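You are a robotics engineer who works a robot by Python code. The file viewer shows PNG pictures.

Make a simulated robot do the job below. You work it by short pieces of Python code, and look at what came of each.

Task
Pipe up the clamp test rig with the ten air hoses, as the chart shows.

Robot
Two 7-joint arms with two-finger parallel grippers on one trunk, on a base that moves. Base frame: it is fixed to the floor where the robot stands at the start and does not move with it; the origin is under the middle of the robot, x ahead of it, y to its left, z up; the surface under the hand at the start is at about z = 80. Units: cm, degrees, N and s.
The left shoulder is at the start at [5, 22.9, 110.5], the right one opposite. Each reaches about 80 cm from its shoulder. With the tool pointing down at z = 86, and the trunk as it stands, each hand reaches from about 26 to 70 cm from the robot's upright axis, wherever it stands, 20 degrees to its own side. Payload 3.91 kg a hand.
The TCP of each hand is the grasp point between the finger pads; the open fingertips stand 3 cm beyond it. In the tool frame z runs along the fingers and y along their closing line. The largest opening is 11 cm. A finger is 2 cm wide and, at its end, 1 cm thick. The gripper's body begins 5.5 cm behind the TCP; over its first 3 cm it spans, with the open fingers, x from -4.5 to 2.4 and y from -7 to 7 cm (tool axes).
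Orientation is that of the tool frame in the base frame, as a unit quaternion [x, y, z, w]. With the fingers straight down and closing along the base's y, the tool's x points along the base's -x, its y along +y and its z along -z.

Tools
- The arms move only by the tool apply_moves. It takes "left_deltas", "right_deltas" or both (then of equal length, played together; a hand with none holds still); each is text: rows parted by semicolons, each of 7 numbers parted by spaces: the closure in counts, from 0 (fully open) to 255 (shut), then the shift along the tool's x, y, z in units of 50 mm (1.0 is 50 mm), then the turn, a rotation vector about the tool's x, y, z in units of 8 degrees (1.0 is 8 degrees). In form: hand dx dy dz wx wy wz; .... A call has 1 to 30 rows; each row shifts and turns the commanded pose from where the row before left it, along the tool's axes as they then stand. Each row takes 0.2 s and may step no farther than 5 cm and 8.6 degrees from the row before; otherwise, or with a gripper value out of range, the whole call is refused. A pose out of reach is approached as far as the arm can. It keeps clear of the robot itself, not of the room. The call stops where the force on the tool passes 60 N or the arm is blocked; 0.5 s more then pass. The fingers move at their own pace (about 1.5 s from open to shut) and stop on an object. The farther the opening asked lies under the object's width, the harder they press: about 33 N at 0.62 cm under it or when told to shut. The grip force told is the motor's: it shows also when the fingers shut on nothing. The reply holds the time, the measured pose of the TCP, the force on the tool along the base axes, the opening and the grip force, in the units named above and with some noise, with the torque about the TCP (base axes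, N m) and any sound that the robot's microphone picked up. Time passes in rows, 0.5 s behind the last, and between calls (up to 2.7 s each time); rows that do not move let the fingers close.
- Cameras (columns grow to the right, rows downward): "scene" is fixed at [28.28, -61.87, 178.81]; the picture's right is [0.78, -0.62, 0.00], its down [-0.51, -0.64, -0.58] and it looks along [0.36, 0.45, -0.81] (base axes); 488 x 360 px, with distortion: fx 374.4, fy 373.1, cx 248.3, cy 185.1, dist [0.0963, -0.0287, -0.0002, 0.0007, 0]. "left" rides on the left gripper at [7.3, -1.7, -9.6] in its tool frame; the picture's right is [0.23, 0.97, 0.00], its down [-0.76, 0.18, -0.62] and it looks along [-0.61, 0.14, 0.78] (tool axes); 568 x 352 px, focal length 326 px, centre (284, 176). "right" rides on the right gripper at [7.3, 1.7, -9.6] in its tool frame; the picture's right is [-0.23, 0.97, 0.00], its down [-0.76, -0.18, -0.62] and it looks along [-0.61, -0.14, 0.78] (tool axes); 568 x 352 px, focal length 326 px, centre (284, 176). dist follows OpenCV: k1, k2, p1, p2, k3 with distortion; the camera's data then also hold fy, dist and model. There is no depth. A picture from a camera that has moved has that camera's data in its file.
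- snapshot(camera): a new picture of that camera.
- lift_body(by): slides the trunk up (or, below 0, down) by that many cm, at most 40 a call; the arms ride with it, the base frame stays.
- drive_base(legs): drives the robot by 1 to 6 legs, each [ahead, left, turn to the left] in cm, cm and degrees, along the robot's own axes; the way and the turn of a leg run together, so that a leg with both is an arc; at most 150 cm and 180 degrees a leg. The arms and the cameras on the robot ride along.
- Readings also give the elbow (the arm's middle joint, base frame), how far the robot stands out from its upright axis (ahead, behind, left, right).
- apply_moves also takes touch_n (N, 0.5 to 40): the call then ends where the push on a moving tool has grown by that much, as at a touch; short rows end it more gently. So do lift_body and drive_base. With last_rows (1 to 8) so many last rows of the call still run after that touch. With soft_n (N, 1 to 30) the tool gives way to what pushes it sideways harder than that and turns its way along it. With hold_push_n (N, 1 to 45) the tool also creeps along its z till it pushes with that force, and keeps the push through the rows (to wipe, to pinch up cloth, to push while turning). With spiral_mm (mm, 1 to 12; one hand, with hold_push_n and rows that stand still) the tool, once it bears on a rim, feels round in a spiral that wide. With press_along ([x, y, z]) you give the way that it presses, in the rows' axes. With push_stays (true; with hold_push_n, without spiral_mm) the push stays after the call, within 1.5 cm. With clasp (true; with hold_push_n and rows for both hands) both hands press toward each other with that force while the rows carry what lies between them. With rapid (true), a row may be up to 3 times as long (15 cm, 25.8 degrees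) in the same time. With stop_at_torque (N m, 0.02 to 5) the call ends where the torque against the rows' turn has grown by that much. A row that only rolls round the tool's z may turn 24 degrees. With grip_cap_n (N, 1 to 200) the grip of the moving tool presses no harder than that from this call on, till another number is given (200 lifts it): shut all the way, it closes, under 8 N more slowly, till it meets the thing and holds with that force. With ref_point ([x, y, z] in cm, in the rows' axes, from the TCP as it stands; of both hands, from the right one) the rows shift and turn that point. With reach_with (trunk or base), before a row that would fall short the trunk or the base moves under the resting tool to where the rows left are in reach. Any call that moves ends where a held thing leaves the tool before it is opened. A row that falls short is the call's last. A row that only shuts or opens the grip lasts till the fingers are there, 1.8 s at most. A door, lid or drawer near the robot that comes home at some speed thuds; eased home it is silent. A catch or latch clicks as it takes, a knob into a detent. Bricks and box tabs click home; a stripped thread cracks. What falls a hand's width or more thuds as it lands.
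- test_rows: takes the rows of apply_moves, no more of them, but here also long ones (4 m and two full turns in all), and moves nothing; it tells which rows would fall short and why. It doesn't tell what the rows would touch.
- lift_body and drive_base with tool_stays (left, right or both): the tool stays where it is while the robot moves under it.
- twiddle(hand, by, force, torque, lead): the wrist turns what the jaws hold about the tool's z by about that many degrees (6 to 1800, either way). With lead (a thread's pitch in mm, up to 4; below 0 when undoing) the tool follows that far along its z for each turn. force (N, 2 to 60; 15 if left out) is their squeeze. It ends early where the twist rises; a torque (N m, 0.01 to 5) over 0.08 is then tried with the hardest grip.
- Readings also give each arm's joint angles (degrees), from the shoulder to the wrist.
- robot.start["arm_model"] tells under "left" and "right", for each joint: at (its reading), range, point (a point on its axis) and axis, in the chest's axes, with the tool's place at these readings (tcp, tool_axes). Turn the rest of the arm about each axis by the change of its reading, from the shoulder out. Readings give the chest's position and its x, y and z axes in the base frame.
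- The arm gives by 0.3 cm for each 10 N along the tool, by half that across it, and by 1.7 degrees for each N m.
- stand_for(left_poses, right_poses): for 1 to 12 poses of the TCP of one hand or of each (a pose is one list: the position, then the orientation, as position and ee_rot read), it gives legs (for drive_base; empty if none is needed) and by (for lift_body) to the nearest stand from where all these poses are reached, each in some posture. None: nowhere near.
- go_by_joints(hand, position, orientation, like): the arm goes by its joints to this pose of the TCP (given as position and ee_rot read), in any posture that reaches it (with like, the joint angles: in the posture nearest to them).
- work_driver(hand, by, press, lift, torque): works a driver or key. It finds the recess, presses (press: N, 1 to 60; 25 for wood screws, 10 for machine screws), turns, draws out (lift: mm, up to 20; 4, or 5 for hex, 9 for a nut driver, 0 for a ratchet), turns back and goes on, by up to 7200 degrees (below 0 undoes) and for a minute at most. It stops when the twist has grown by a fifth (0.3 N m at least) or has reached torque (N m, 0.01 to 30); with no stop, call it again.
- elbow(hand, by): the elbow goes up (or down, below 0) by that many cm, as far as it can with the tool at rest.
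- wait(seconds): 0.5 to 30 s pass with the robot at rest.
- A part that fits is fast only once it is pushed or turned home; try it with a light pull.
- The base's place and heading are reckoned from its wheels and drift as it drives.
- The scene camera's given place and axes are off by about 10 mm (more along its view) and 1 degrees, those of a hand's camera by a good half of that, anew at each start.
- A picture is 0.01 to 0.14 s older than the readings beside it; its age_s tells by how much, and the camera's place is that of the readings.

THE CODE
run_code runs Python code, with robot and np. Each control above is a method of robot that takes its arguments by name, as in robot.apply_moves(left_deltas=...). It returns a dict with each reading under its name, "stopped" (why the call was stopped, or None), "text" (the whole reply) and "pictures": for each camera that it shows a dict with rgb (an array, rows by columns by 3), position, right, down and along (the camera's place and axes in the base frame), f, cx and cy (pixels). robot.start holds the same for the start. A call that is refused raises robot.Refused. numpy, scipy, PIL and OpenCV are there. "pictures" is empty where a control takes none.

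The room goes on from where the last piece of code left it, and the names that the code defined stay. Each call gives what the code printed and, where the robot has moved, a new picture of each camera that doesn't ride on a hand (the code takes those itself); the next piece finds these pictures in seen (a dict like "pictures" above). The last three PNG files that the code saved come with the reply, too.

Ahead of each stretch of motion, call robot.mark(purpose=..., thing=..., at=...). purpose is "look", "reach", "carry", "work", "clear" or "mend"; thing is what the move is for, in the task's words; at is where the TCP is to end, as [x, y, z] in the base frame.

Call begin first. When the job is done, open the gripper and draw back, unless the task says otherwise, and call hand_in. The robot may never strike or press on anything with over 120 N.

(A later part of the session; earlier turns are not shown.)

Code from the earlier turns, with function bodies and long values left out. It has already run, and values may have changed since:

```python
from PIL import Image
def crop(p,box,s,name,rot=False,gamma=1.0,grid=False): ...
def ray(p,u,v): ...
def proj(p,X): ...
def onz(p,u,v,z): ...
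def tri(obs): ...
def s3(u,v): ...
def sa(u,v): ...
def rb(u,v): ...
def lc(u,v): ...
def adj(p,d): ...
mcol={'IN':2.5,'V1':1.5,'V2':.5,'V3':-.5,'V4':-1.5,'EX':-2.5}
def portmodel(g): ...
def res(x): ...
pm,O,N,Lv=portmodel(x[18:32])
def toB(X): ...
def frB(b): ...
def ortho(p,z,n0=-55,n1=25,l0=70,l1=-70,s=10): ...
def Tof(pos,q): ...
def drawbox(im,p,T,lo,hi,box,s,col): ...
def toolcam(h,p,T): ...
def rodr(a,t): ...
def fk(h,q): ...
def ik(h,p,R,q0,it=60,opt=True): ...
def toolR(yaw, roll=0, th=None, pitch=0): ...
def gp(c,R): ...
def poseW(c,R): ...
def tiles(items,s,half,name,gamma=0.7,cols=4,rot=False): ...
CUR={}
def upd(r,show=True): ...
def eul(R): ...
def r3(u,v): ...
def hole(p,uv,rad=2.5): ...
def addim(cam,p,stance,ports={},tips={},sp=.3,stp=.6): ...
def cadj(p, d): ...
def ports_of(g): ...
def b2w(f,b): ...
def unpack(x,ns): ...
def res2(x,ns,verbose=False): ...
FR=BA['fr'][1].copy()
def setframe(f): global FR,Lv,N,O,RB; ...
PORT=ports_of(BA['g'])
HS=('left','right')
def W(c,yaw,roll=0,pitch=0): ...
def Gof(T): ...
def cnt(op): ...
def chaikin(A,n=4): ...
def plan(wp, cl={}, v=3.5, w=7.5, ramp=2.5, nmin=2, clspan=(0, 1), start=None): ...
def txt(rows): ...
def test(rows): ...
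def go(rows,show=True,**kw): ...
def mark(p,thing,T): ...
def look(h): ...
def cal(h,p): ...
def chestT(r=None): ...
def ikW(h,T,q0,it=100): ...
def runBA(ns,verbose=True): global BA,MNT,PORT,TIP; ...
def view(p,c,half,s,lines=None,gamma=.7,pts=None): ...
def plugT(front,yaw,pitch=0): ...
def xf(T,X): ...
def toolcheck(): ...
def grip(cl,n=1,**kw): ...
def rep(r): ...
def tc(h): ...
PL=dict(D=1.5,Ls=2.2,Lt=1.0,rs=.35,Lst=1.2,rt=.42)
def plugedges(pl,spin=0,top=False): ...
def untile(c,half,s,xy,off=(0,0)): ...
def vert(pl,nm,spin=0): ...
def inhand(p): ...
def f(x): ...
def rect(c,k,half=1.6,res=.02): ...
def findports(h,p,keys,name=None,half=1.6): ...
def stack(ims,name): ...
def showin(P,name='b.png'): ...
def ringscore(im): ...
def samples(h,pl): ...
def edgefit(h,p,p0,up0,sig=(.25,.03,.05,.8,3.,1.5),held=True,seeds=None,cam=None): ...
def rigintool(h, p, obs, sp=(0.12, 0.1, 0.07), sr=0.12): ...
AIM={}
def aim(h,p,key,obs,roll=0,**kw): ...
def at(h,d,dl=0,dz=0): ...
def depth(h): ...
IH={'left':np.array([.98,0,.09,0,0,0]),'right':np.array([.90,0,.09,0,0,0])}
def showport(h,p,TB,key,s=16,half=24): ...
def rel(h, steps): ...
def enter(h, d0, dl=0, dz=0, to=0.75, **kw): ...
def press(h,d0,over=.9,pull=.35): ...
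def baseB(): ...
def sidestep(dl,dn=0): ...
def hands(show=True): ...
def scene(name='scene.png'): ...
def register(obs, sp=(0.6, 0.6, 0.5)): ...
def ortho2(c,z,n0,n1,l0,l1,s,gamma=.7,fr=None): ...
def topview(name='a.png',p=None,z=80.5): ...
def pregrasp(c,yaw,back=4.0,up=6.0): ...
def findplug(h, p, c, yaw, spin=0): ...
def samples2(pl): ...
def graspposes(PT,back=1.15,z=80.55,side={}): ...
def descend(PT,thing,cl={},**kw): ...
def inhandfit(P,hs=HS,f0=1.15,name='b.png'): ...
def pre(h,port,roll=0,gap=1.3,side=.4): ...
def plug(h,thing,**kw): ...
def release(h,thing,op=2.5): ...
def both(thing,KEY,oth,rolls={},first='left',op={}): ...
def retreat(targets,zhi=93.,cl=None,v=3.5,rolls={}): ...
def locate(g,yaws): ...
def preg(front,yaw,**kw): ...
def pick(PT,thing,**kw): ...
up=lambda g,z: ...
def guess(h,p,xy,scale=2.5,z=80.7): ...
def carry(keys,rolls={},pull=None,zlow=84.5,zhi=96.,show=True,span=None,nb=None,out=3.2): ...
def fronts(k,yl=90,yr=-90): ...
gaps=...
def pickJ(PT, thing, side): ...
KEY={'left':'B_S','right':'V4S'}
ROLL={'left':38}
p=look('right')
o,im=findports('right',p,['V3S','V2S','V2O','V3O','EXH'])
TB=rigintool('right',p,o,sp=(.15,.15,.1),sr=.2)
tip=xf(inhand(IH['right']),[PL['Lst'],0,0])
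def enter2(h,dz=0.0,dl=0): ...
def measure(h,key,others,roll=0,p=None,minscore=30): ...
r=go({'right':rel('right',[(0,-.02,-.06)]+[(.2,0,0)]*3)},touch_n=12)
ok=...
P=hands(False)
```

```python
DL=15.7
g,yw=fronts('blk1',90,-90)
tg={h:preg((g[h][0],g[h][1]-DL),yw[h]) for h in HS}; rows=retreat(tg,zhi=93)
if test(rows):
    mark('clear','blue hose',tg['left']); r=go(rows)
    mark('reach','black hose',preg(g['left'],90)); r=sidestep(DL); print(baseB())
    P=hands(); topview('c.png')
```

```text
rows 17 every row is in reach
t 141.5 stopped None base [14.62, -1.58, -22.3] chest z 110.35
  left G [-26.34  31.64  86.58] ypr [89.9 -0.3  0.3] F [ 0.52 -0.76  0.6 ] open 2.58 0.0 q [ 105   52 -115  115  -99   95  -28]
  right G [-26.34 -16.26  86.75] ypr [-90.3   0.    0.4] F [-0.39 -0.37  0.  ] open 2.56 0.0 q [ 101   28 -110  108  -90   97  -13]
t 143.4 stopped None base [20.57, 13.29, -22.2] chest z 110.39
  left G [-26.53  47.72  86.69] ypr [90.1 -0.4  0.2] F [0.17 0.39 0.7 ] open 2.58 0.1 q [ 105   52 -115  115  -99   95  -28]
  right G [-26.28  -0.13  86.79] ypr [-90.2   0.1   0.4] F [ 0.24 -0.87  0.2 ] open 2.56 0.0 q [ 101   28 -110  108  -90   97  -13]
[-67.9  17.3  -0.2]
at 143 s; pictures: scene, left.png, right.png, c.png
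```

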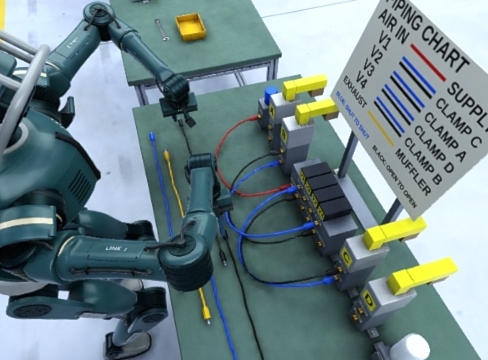

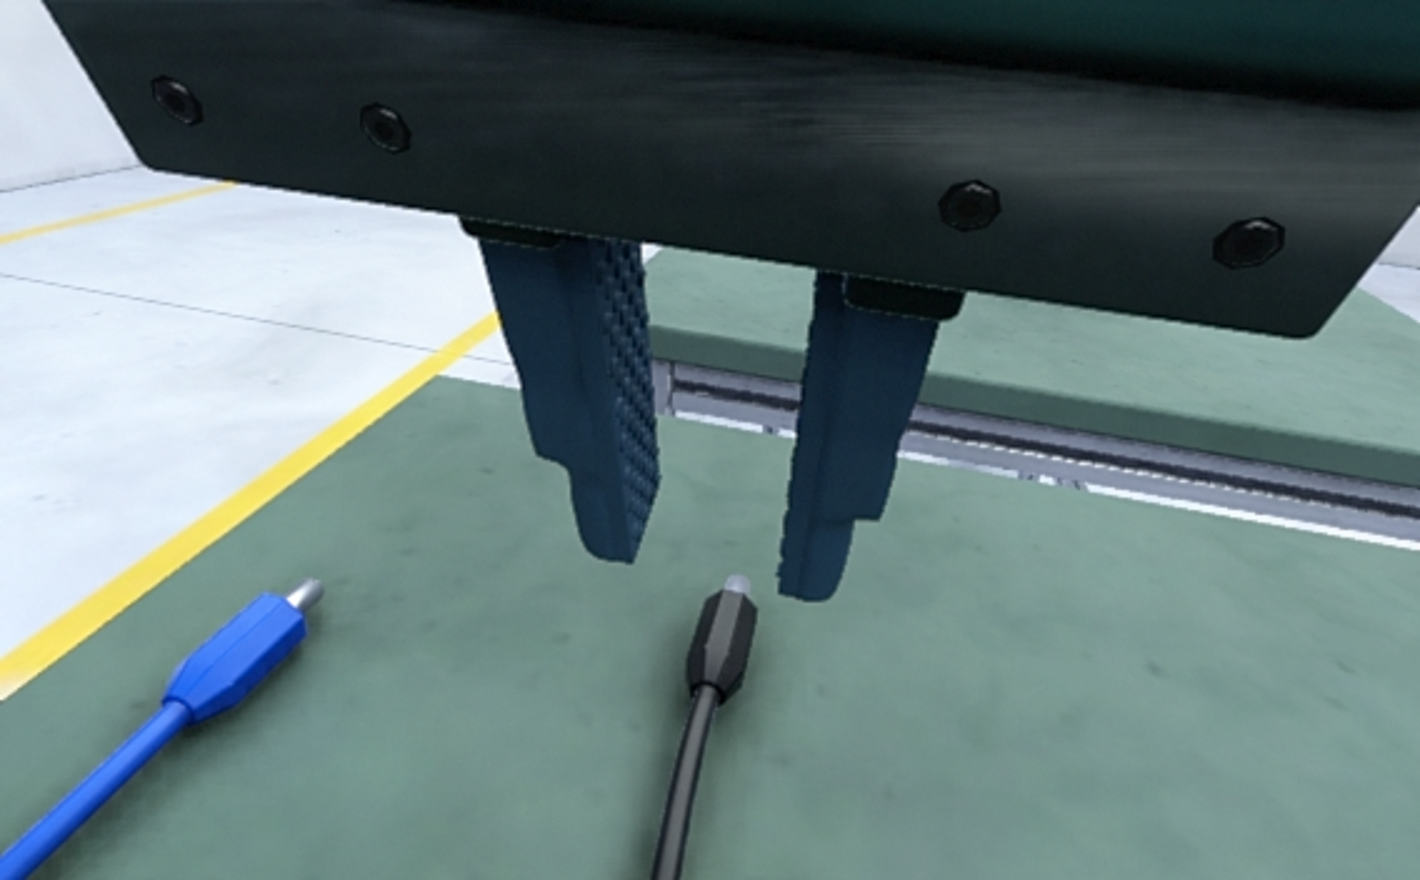

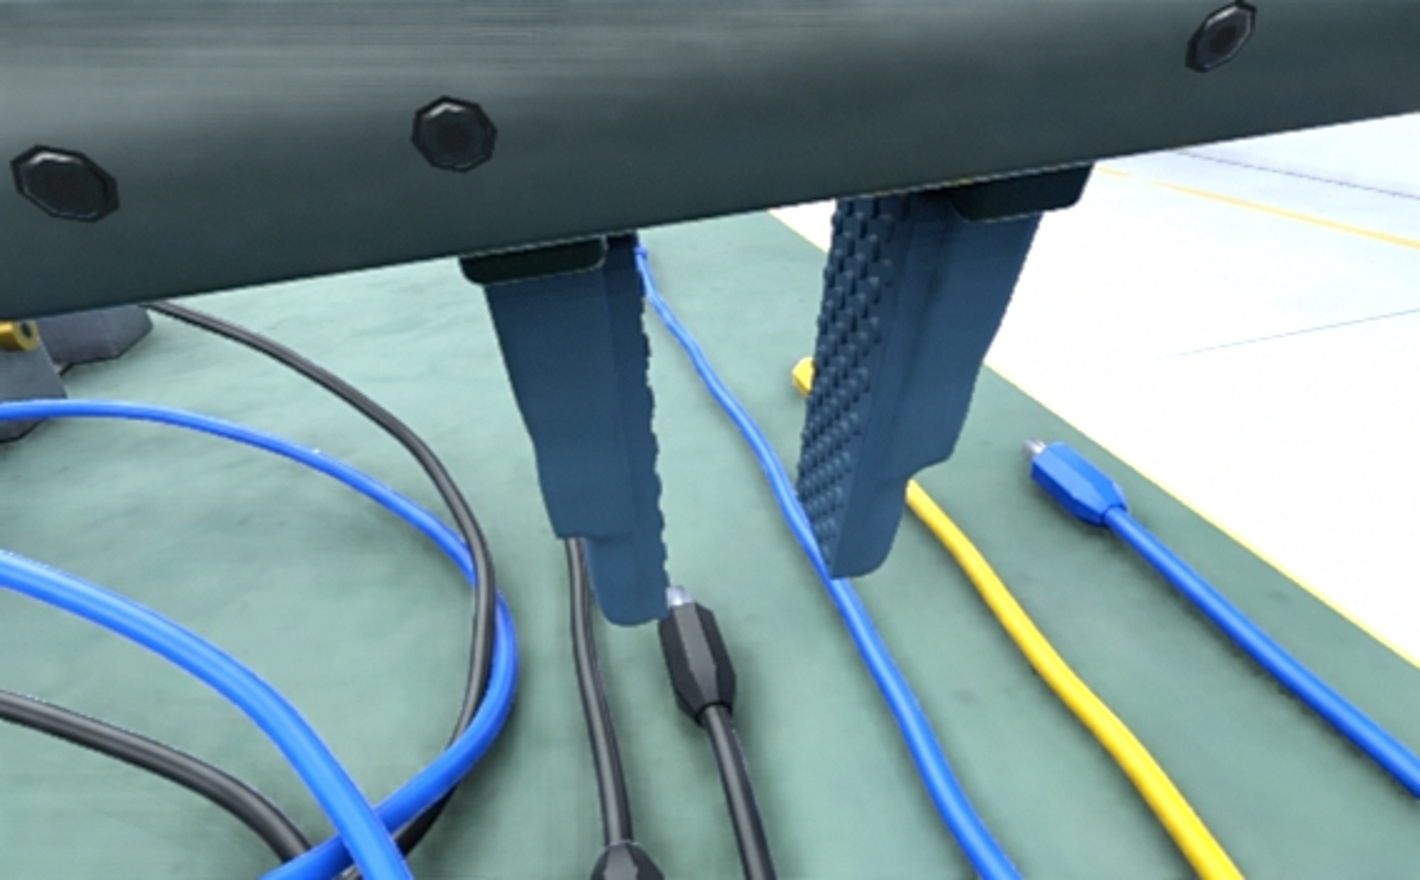

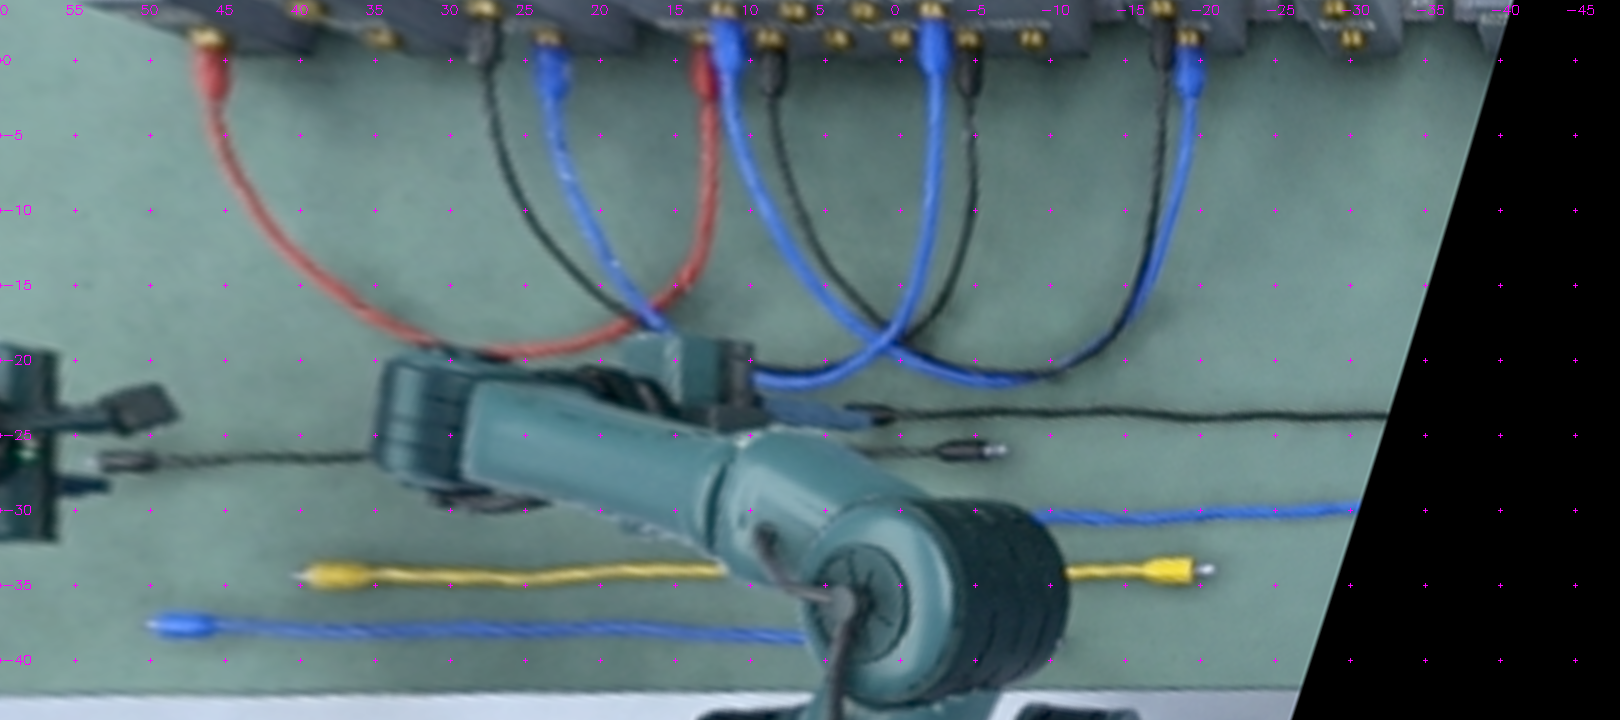

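```python
P,PT=locate(g,yw); gaps(P,PT)
print({h:(toB(PT[h][:3,3])[:2]-g[h]) for h in HS})
```

```text
left plug front [-26.32  52.62  90.18   1.02] score -147
  right plug front [-25.86  -5.21 -89.46  -2.43] score -147
{'left': array([-0.14,  0.2 ]), 'right': array([-0.03,  0.32])}
at 143 s; pictures: a.png, b.png, c.png
```

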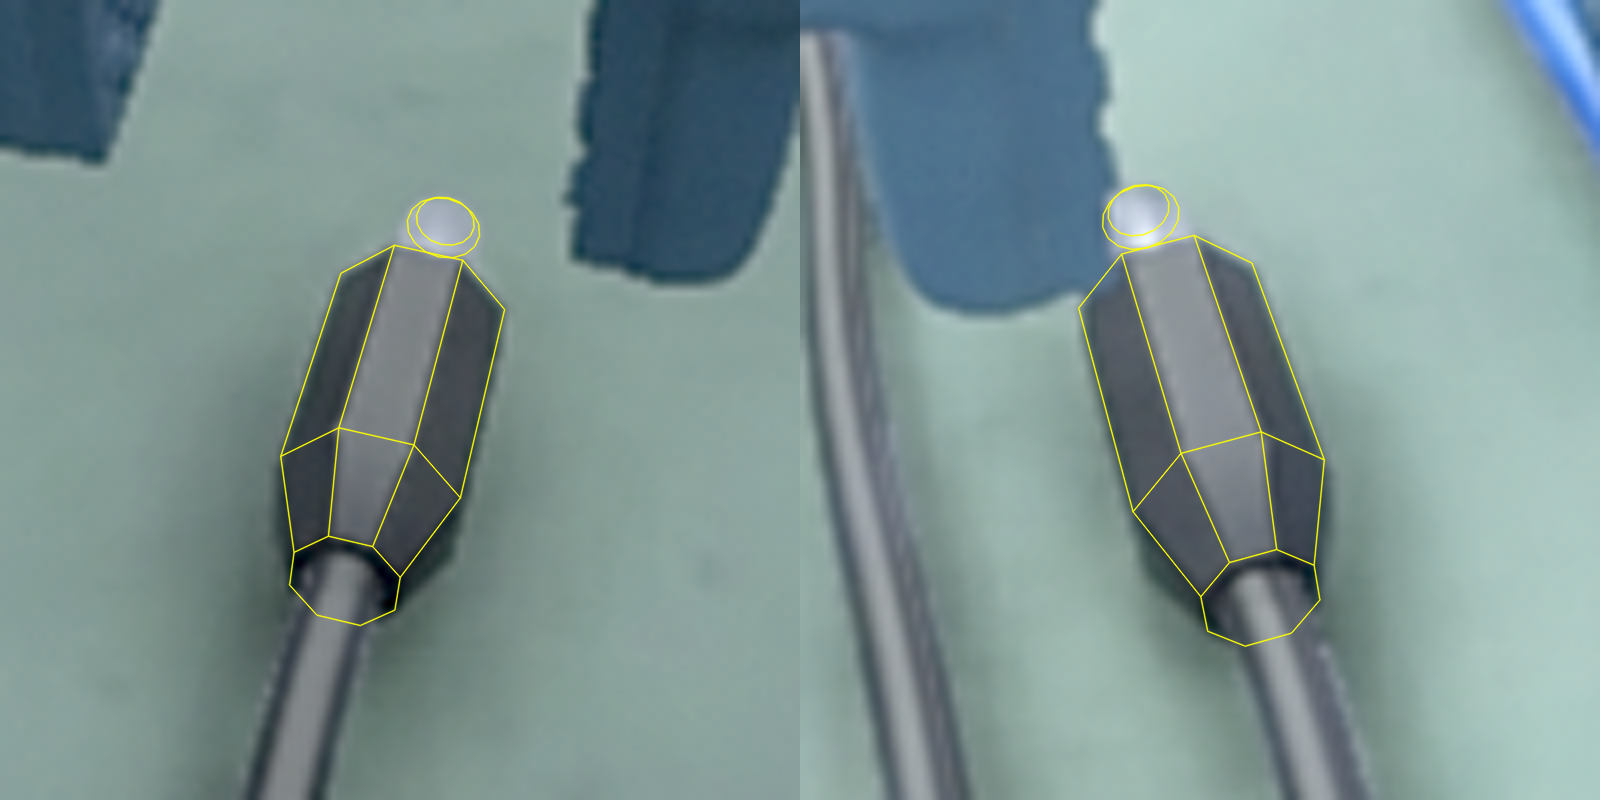

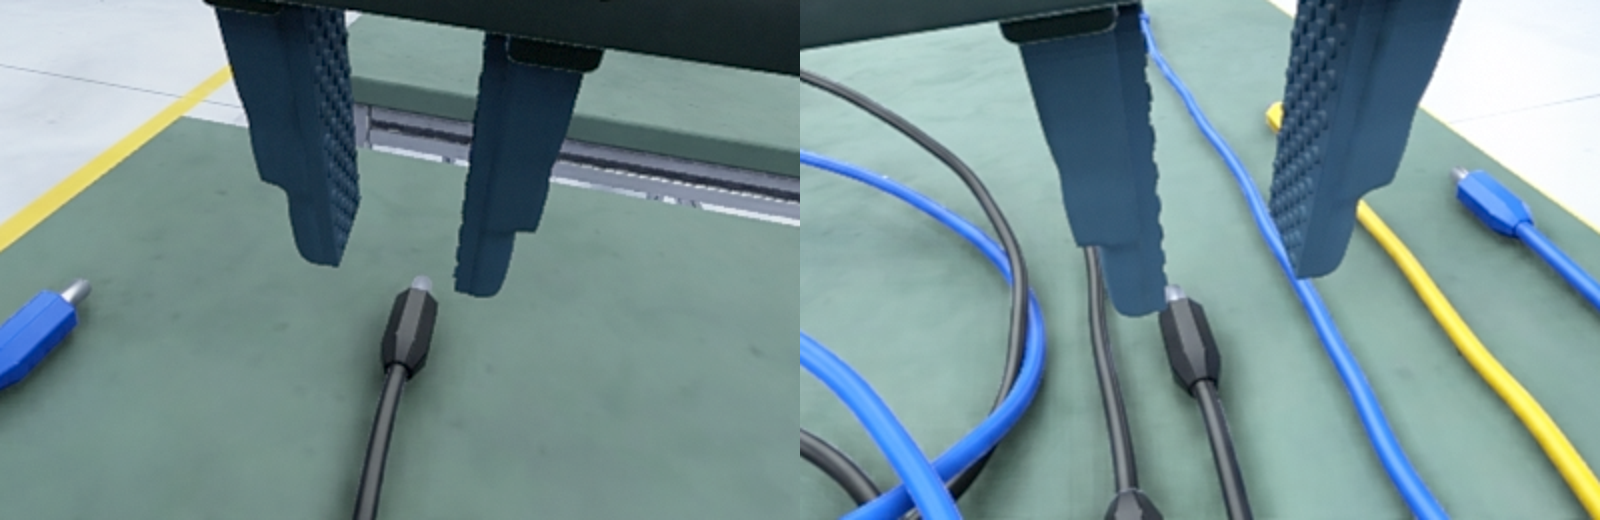

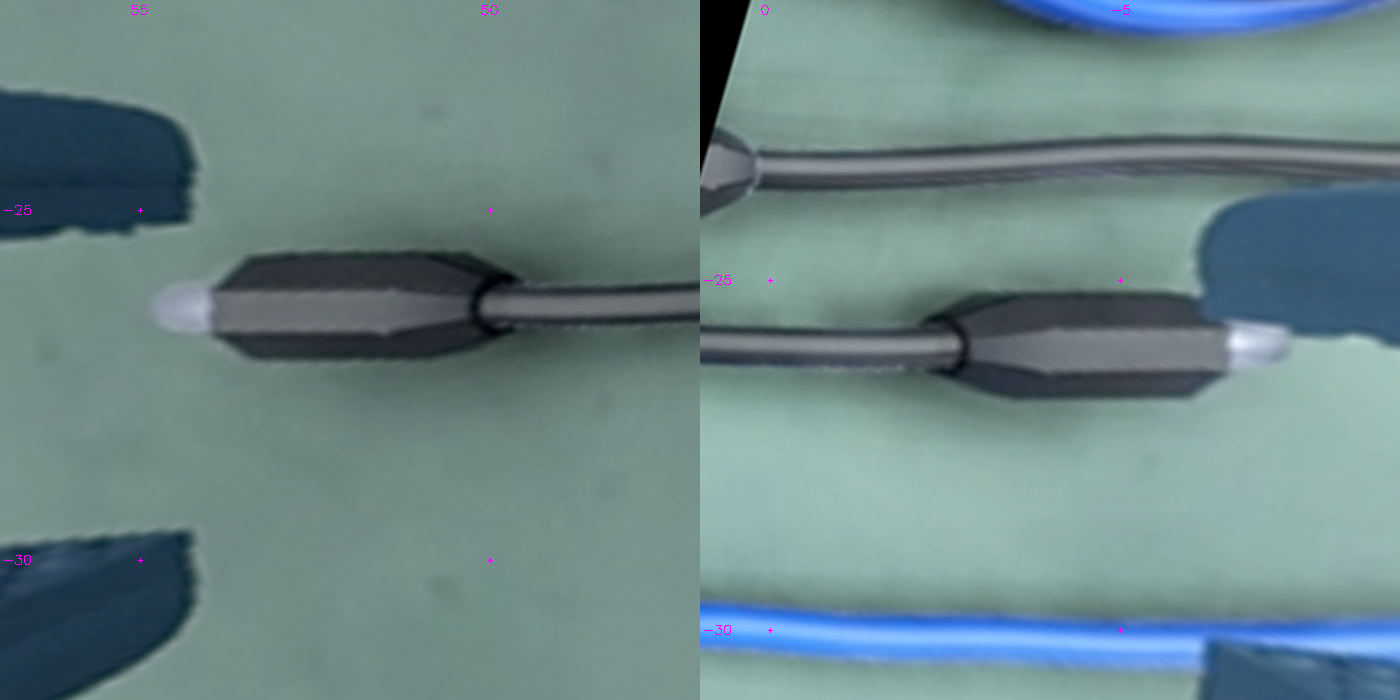

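```python
setframe(np.r_[FR[:2]+.45*Lv[:2]-.04*N[:2],FR[2]])
def pickJ(PT,thing,side={},z=80.5):
    GP=graspposes(PT,back=1.2); w1={};w2={}
    if all(abs(s)<=.37 for s in side.values()):
        for h,(g,y) in GP.items():
            a=np.radians(y); ax=np.array([np.cos(a),np.sin(a),0]); e=np.array([side.get(h,0),0,0]); w1[h]=[W(up(g+e-.5*ax,83.4),y),W(up(g+e,z),y)]
        rows,ps=plan(w1,v=1.8,ramp=2.5)
    else:
        for h,(g,y) in GP.items():
            s=side.get(h,0); e=np.array([1.,0,0]); s0=np.sign(s)*min(abs(s),.37); a=np.radians(y); ax=np.array([np.cos(a),np.sin(a),0])
            w1[h]=[W(up(g+s0*e-.4*ax,83.3),y),W(up(g+s0*e,81.5),y)]; w2[h]=[W(up(g+(s0+.85*(s-s0))*e,81.0),y),W(up(g+s*e,z),y)]
        r1,ps=plan(w1,v=1.7,ramp=1.5); r2,ps=plan(w2,v=.45,ramp=0,start={h:ps[h][-1] for h in GP}); rows={h:r1[h]+r2[h] for h in GP}
    if not test(rows): return False
    mark('reach',thing,ps['left'][-1]); r=go(rows)
    if r['stopped'] or any(r[h+'_wrist_force'][2]>10 or Gof(CUR[h])[2]>80.85 for h in GP): hands(); return False
    r=grip({h:255 for h in PT}); P=hands(False)
    for h in PT:
        u0=.08 if r[h+'_wrist_force'][2]>1.2 else .03
        IH[h],c=edgefit(h,P[h],[1.15,0,u0,0,0,0],u0,sig=(.25,.02,.015,.5,.5,2.),seeds=[(0,0),(.2,0),(-.2,0)]); print(' ',h,'in hand',IH[h],round(c))
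    showin(P); return all(1.25<r[h+'_opening']<1.5 and .8<IH[h][0]<1.55 for h in PT)
if pickJ(PT,'black hose',{'right':-.35}):
    KEY={'left':'A_O','right':'V2O'}; ROLL={}
    rows,T1=carry(KEY,ROLL,show=False)
    if test(rows):
        mark('carry','black hose',T1['left']); r=go(rows); P=hands()
```

```text
rows 7 every row is in reach
t 145.0 stopped None base [20.55, 13.24, -22.2] chest z 110.26
  left G [-26.46  50.86  80.66] ypr [90.   0.3  0.4] F [-1.21  0.59  3.7 ] open 2.59 0.3 q [  98   55 -119  112 -108   88  -30]
  right G [-26.29  -4.59  80.7 ] ypr [-89.5  -0.   -0.2] F [ 0.11 -0.28  4.7 ] open 2.56 0.0 q [  96   34 -116  108  -99   91  -15]
t 145.8 stopped None base [20.55, 13.24, -22.2] chest z 110.25
  left G [-26.35  50.86  80.75] ypr [90.1  0.3 -0. ] F [1.36 0.12 4.3 ] open 1.37 33.1 q [  98   55 -119  112 -107   88  -30]
  right G [-26.38  -4.65  80.66] ypr [-89.5   0.3   0. ] F [-4.47 -0.41  6.5 ] open 1.36 32.8 q [  96   34 -116  108  -99   91  -15]
  left in hand [ 1.24  0.    0.07  0.76 -0.24 -3.4 ] -174
  right in hand [ 1.17  0.01  0.07  0.07 -0.26 -1.01] -123
rows 18 every row is in reach
t 149.9 stopped None base [20.55, 13.24, -22.2] chest z 110.46
  left G [-3.93 30.81 89.32] ypr [ 0.2 -0.   0.1] F [-0.15  0.91 -0.3 ] open 1.37 33.0 q [  98   27 -105   76 -100   66 -126]
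  right G [-3.82  2.68 84.11] ypr [ 0.2 -0.1 -0.5] F [ 0.45 -0.57 -0.6 ] open 1.37 33.0 q [  93   25 -106   74 -103   61 -125]
at 150 s; pictures: scene, b.png, left.png, right.png
```

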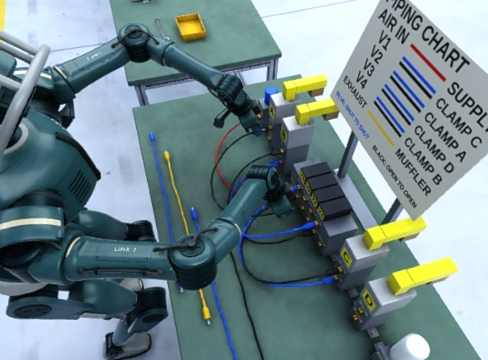

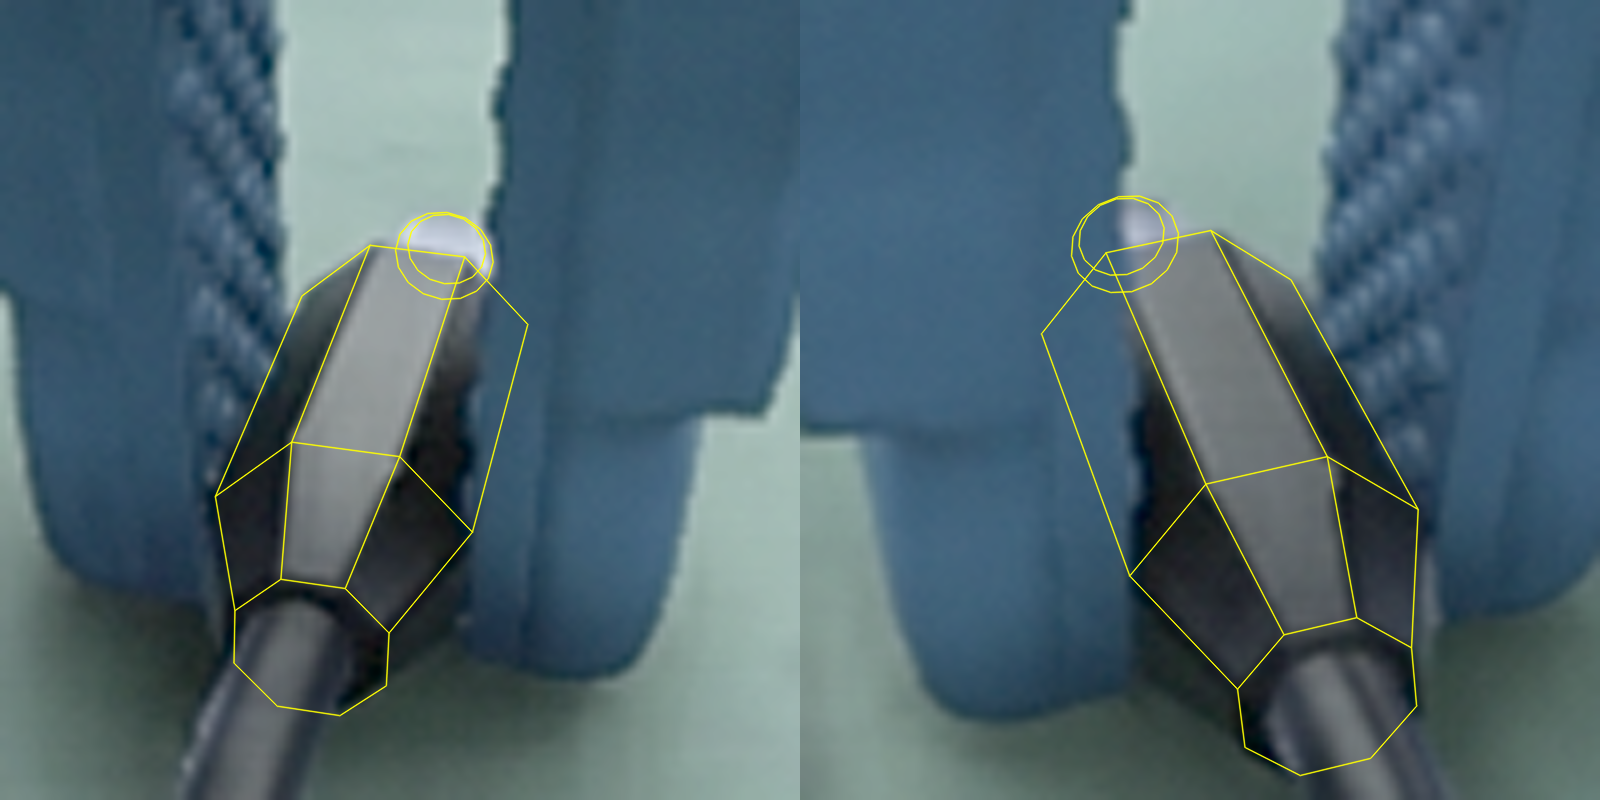

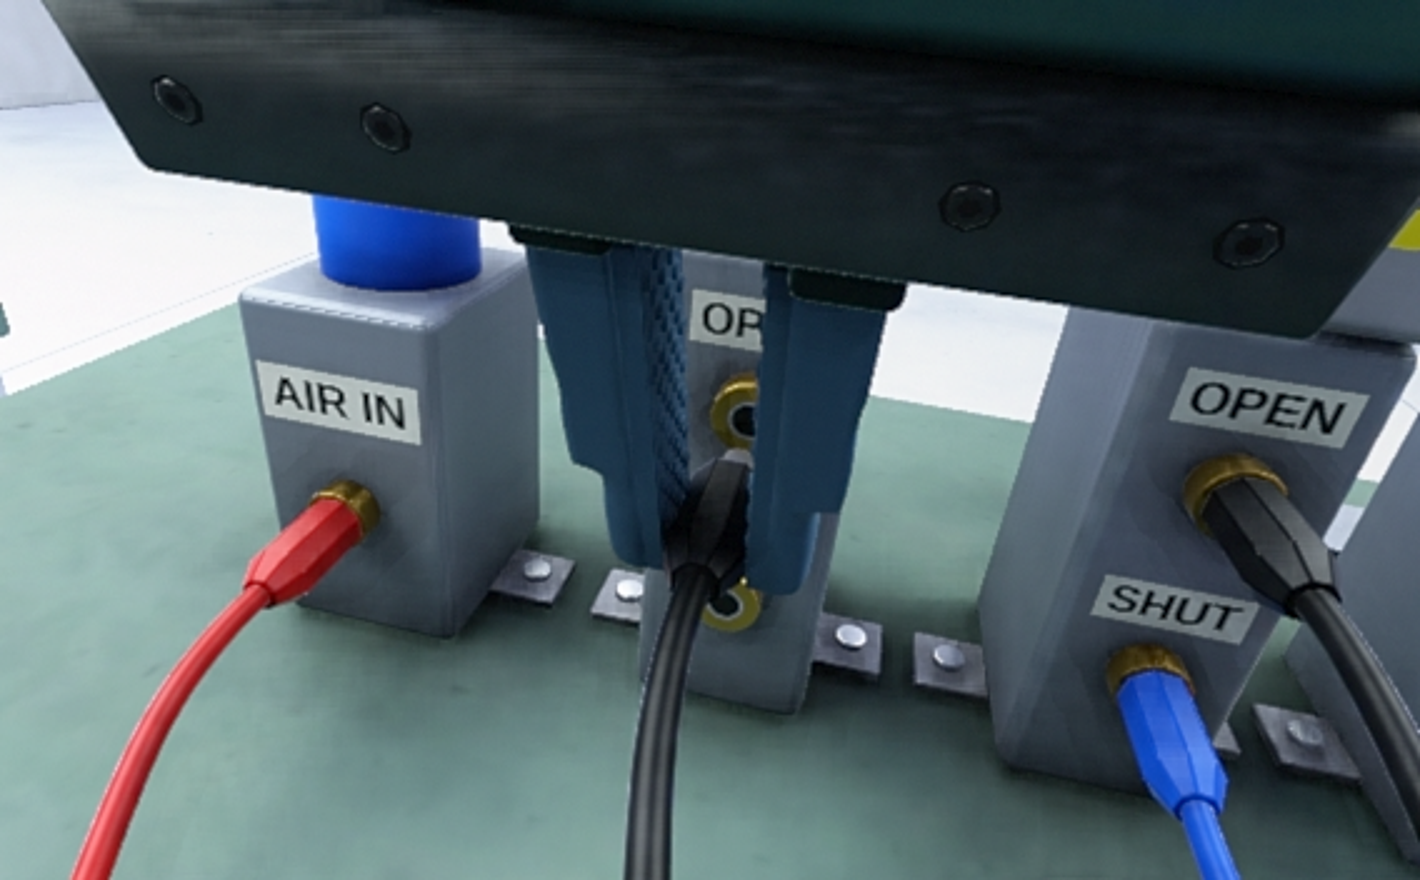

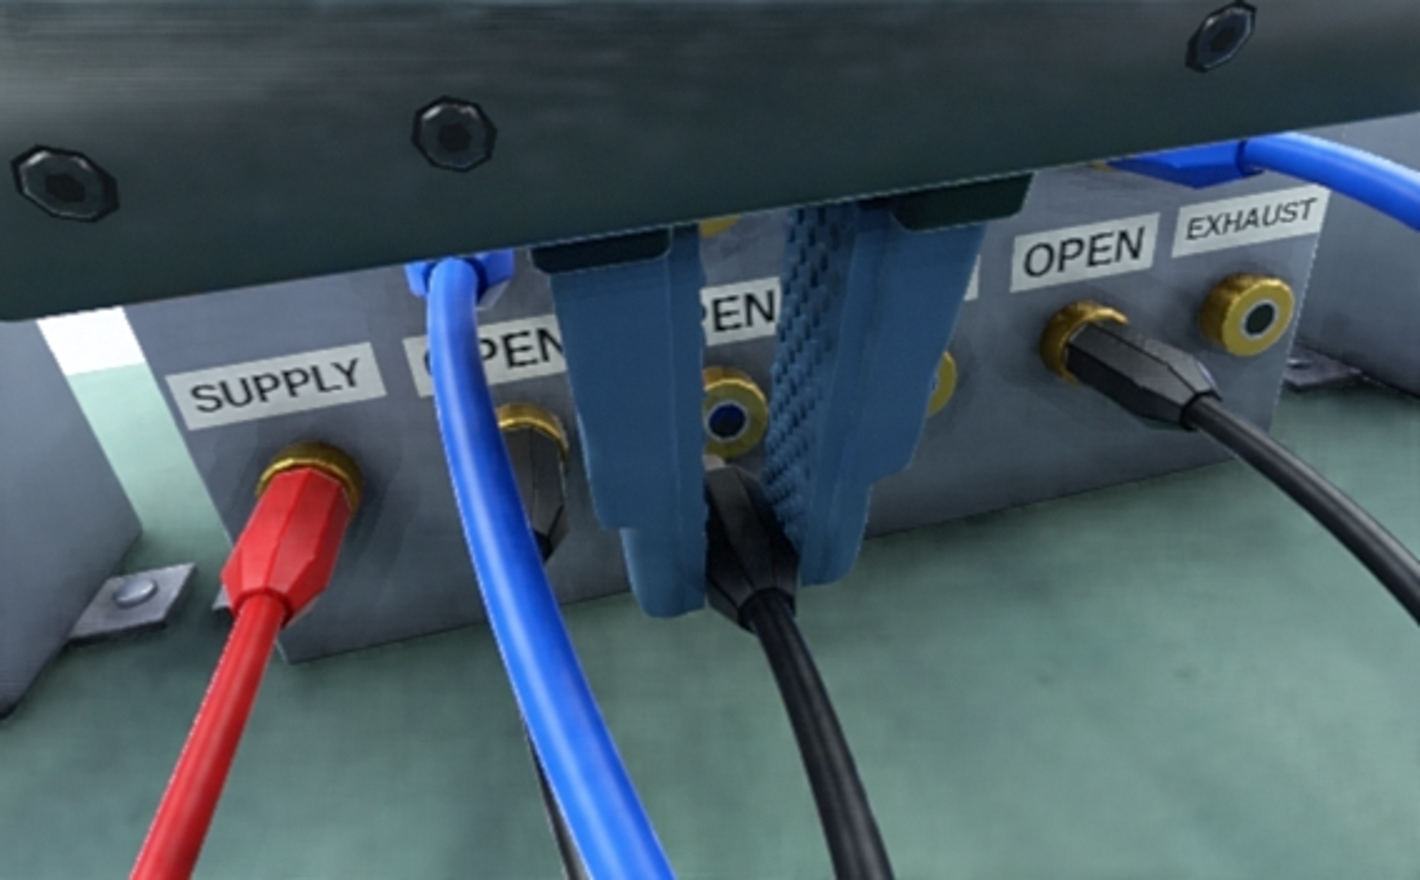

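```python
oL,a=findports('left',P['left'],['A_O','A_S']); oR,b=findports('right',P['right'],['V2O','EXH']); stack([np.hstack([a,b])],'c.png')
oL.pop('A_S')
register([('left',P['left'],oL),('right',P['right'],oR)],sp=(.2,.3,.15))
a,oL=measure('left','A_O',[],p=P['left'],minscore=20); b,oR=measure('right','V2O',['EXH'],p=P['right'])
Image.fromarray(np.hstack([showport(h,P[h],np.linalg.inv(CUR[h])@AIM[h]['TW'],KEY[h],16) for h in HS])).save('a.png')
```

```text
left A_O offset l,z [-0.24  0.08] score 37
  left A_S offset l,z [-0.26  0.08] score 57
  right V2O offset l,z [-0.1  -0.02] score 53
  right EXH offset l,z [-0.02 -0.02] score 93
frame shift [ 0.05 -0.17 -0.03  0.01  0.06 -0.01 -0.01 -0.04  0.07] res [ 0.1 -0.  -0.   0.1 -0.   0. ] base [-67.96  16.93  -0.18]
  left A_O offset l,z [-0.06  0.02] score 37
  left fit [-0.01  0.05 -0.01  0.02  0.03  0.  ] res px [ 0. -0.]
  left A_O tip from port (n,l,z) [-1.4  -0.09 -0.26] axis [ 1.    0.01 -0.01]
  right V2O offset l,z [ 0.06 -0.08] score 52
  right EXH offset l,z [ 0.04 -0.06] score 93
  right fit [ 0.03 -0.06  0.03 -0.08 -0.02  0.06] res px [ 0.   0.1 -0.  -0. ]
  right V2O tip from port (n,l,z) [-1.22  0.78 -0.25] axis [ 1.    0.   -0.01]
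at 150 s; pictures: c.png, a.png
```

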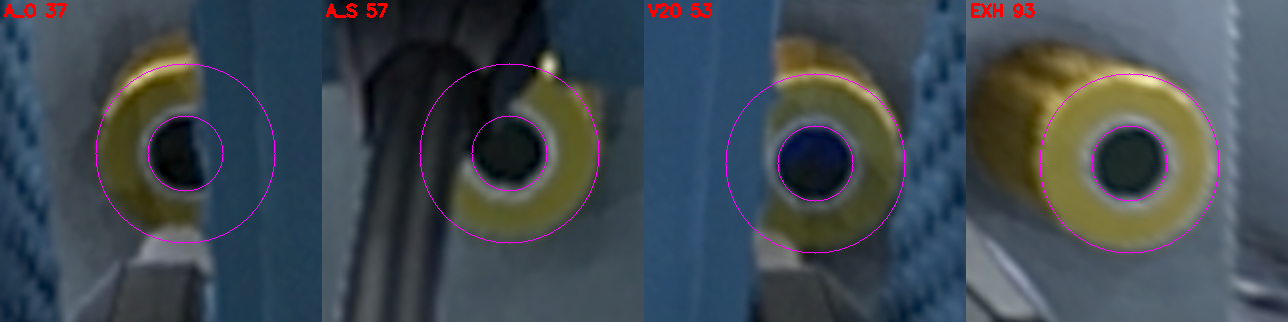

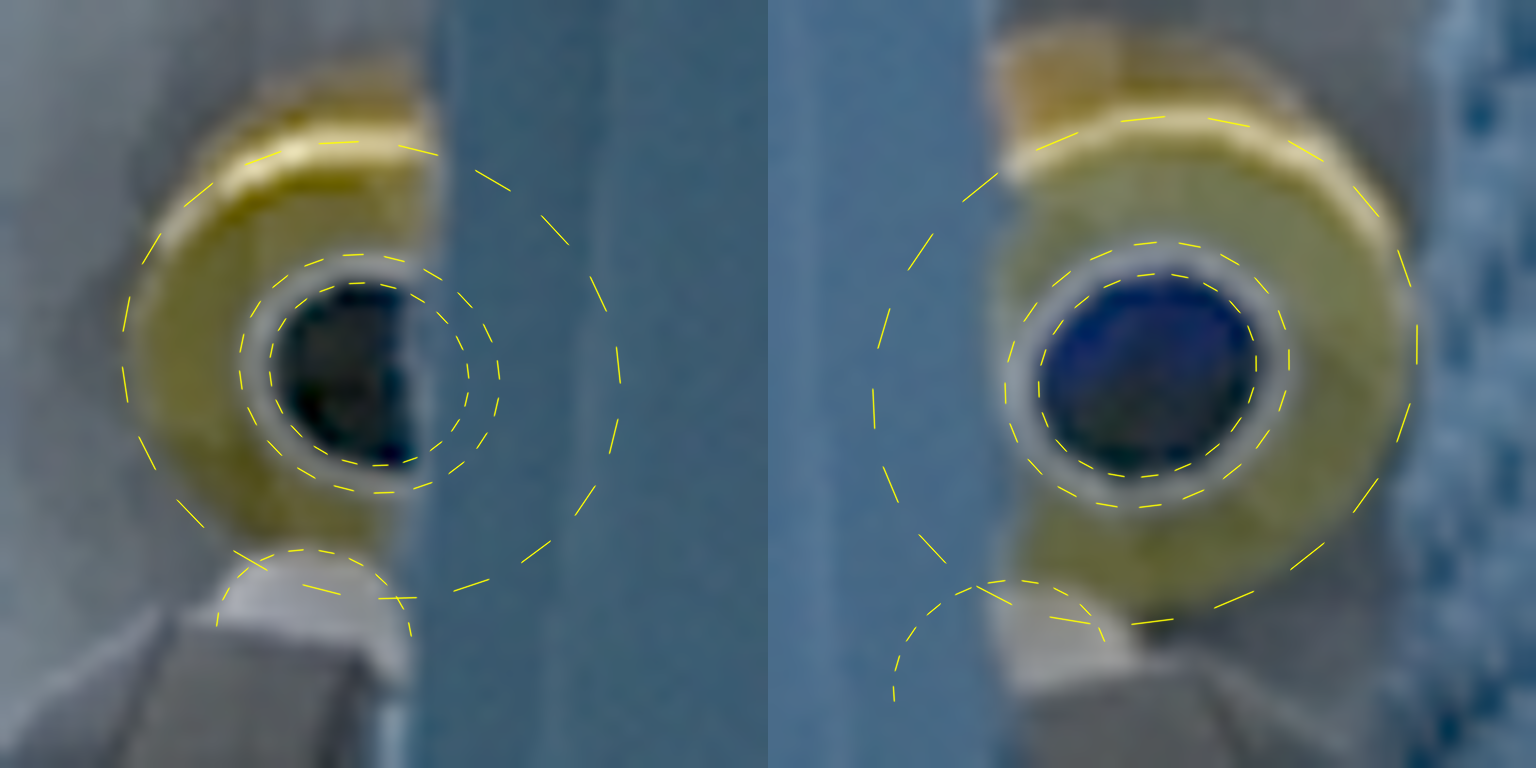

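```python
ok=both('black hose',KEY,{'left':['A_S'],'right':['EXH']},ROLL,op={'right':2.3}); print(ok)
```

```text
left A_O offset l,z [-0.06  0.02] score 40
  left A_S offset l,z [-0.08  0.  ] score 60
  left fit [ 0.02  0.05 -0.02 -0.01  0.05  0.05] res px [-0.1 -0.1  0.1  0.1]
  left A_O tip from port (n,l,z) [-1.38 -0.08 -0.27] axis [ 1.    0.01 -0.01]
t 151.6 stopped None base [20.55, 13.25, -22.2] chest z 110.46
  left G [-2.19 31.05 89.65] ypr [0.1 0.3 0.4] F [-3.64 -0.61  1.7 ] open 1.37 33.2 q [  97   24 -104   70  -99   65 -130]
  right G [-3.89  2.86 84.08] ypr [ 0.2 -0.1 -0.5] F [-1.04 -0.64 -0.1 ] open 1.36 33.0 q [  93   25 -106   74 -103   60 -125]
  depth [ 0.48 -0.02  0.07]
t 153.8 stopped None base [20.94, 13.12, -22.4] chest z 110.46
  left G [-1.46 30.93 89.71] ypr [0.1 1.  0.5] F [ 7.16 -1.96  0.6 ] open 1.37 32.4 q [  97   24 -104   69  -99   64 -130]
  right G [-3.91  2.78 84.05] ypr [ 0.2 -0.2 -0.5] F [-0.98 -0.51  0.5 ] open 1.36 33.0 q [  93   25 -106   74 -103   61 -125]
   ['heard: snap']
  depth [ 1.21 -0.14  0.15] latched True
  right V2O offset l,z [ 0.06 -0.08] score 53
  right EXH offset l,z [ 0.04 -0.08] score 103
  right fit [ 0.02 -0.05  0.04 -0.1  -0.02  0.  ] res px [ 0.   0.1 -0.  -0. ]
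  right V2O tip from port (n,l,z) [-1.19  0.75 -0.25] axis [ 1.    0.   -0.01]
t 156.8 stopped None base [20.92, 13.14, -22.4] chest z 110.46
  left G [-1.54 30.97 89.61] ypr [-0.   1.   0.4] F [ 0.45 -0.04  1.1 ] open 2.46 0.0 q [  97   24 -104   69  -99   64 -130]
  right G [-2.02  2.2  84.34] ypr [ 0.3 -0.2 -0.2] F [-3.35  1.34  0.5 ] open 1.36 33.6 q [  92   24 -106   68 -101   60 -130]
  depth [ 0.73  0.14 -0.  ]
t 159.1 stopped None base [20.94, 13.13, -22.3] chest z 110.42
  left G [-1.49 31.03 89.61] ypr [-0.   0.9  0.6] F [-0.45  0.04  0.5 ] open 2.46 0.1 q [  97   24 -104   69  -99   64 -130]
  right G [-1.47  2.2  84.37] ypr [ 0.2  0.8 -0.3] F [ 8.78  1.5  -1.9 ] open 1.36 33.2 q [  92   23 -105   67 -102   60 -130]
   ['heard: snap']
  depth [1.28 0.13 0.07] latched True
True
at 161 s; pictures: scene, a.png, b.png
```

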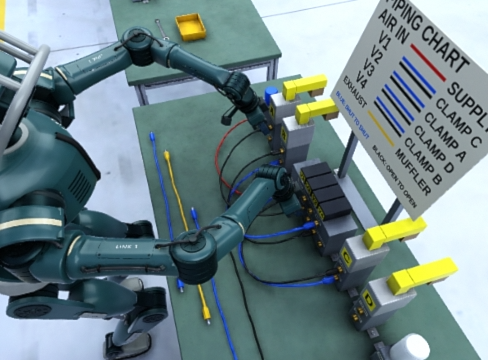

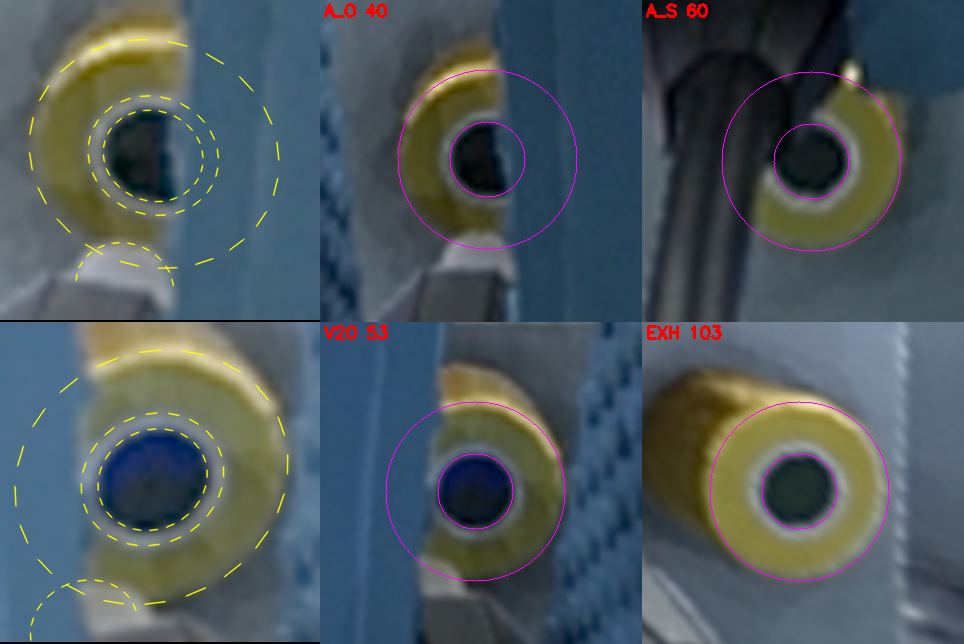

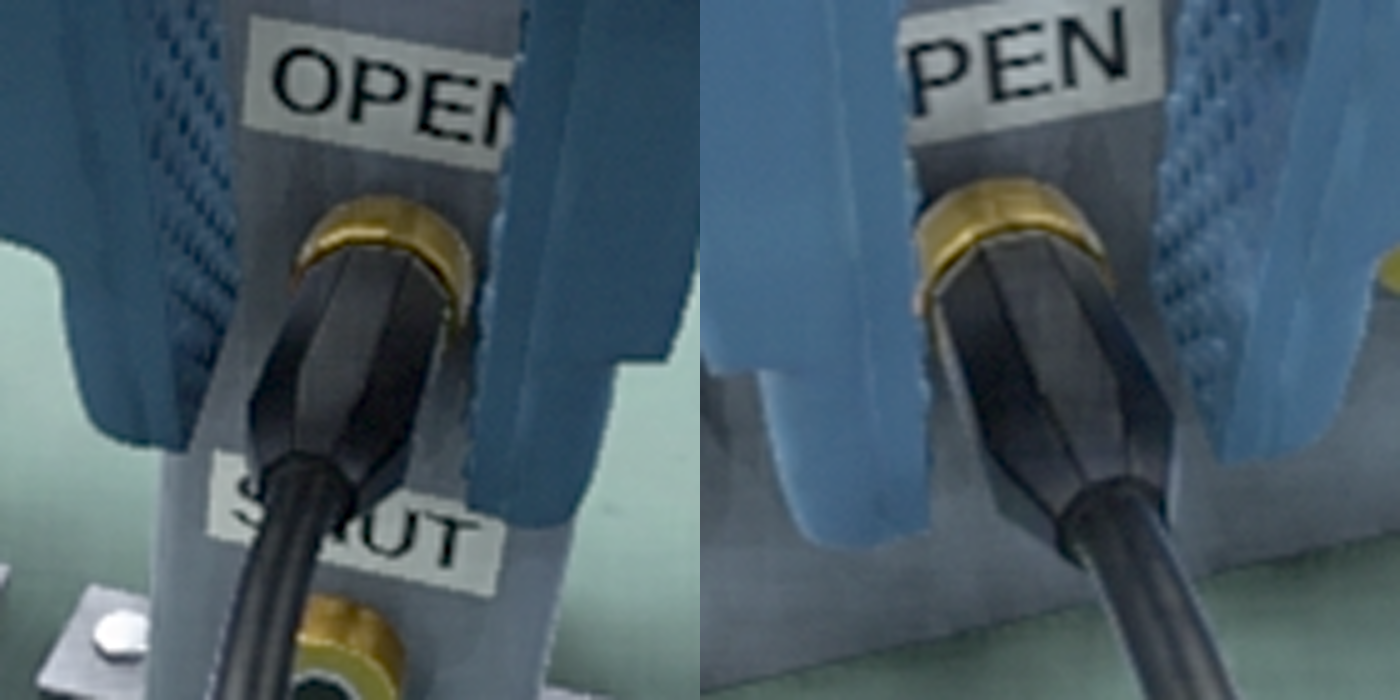

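```python
g={'left':(-37.15,48.6),'right':(-38.35,-9.5)}; yw={'left':89,'right':-90}
tg={h:preg(g[h],yw[h]) for h in HS}; rows=retreat(tg,zhi=94)
if test(rows):
    mark('reach','blue hose',tg['left']); r=go(rows); P,PT=locate(g,yw)
```

```text
rows 17 every row is in reach
t 164.4 stopped None base [20.92, 13.13, -22.4] chest z 110.27
  left G [-37.67  43.22  86.96] ypr [89.3  0.3 -0.6] F [-0.5   0.44  0.2 ] open 2.55 0.0 q [ 105   52 -114  138  -95   99   -6]
  right G [-38.71  -4.12  87.06] ypr [-90.4   0.1   0.6] F [-0.15  0.37  0.1 ] open 2.56 0.0 q [ 103   39 -111  136  -89   98    5]
  left plug front [-37.3   48.29  88.11   0.66] score -128
  right plug front [-38.79  -9.47 -91.21  -1.16] score -122
at 164 s; pictures: scene, a.png, b.png
```

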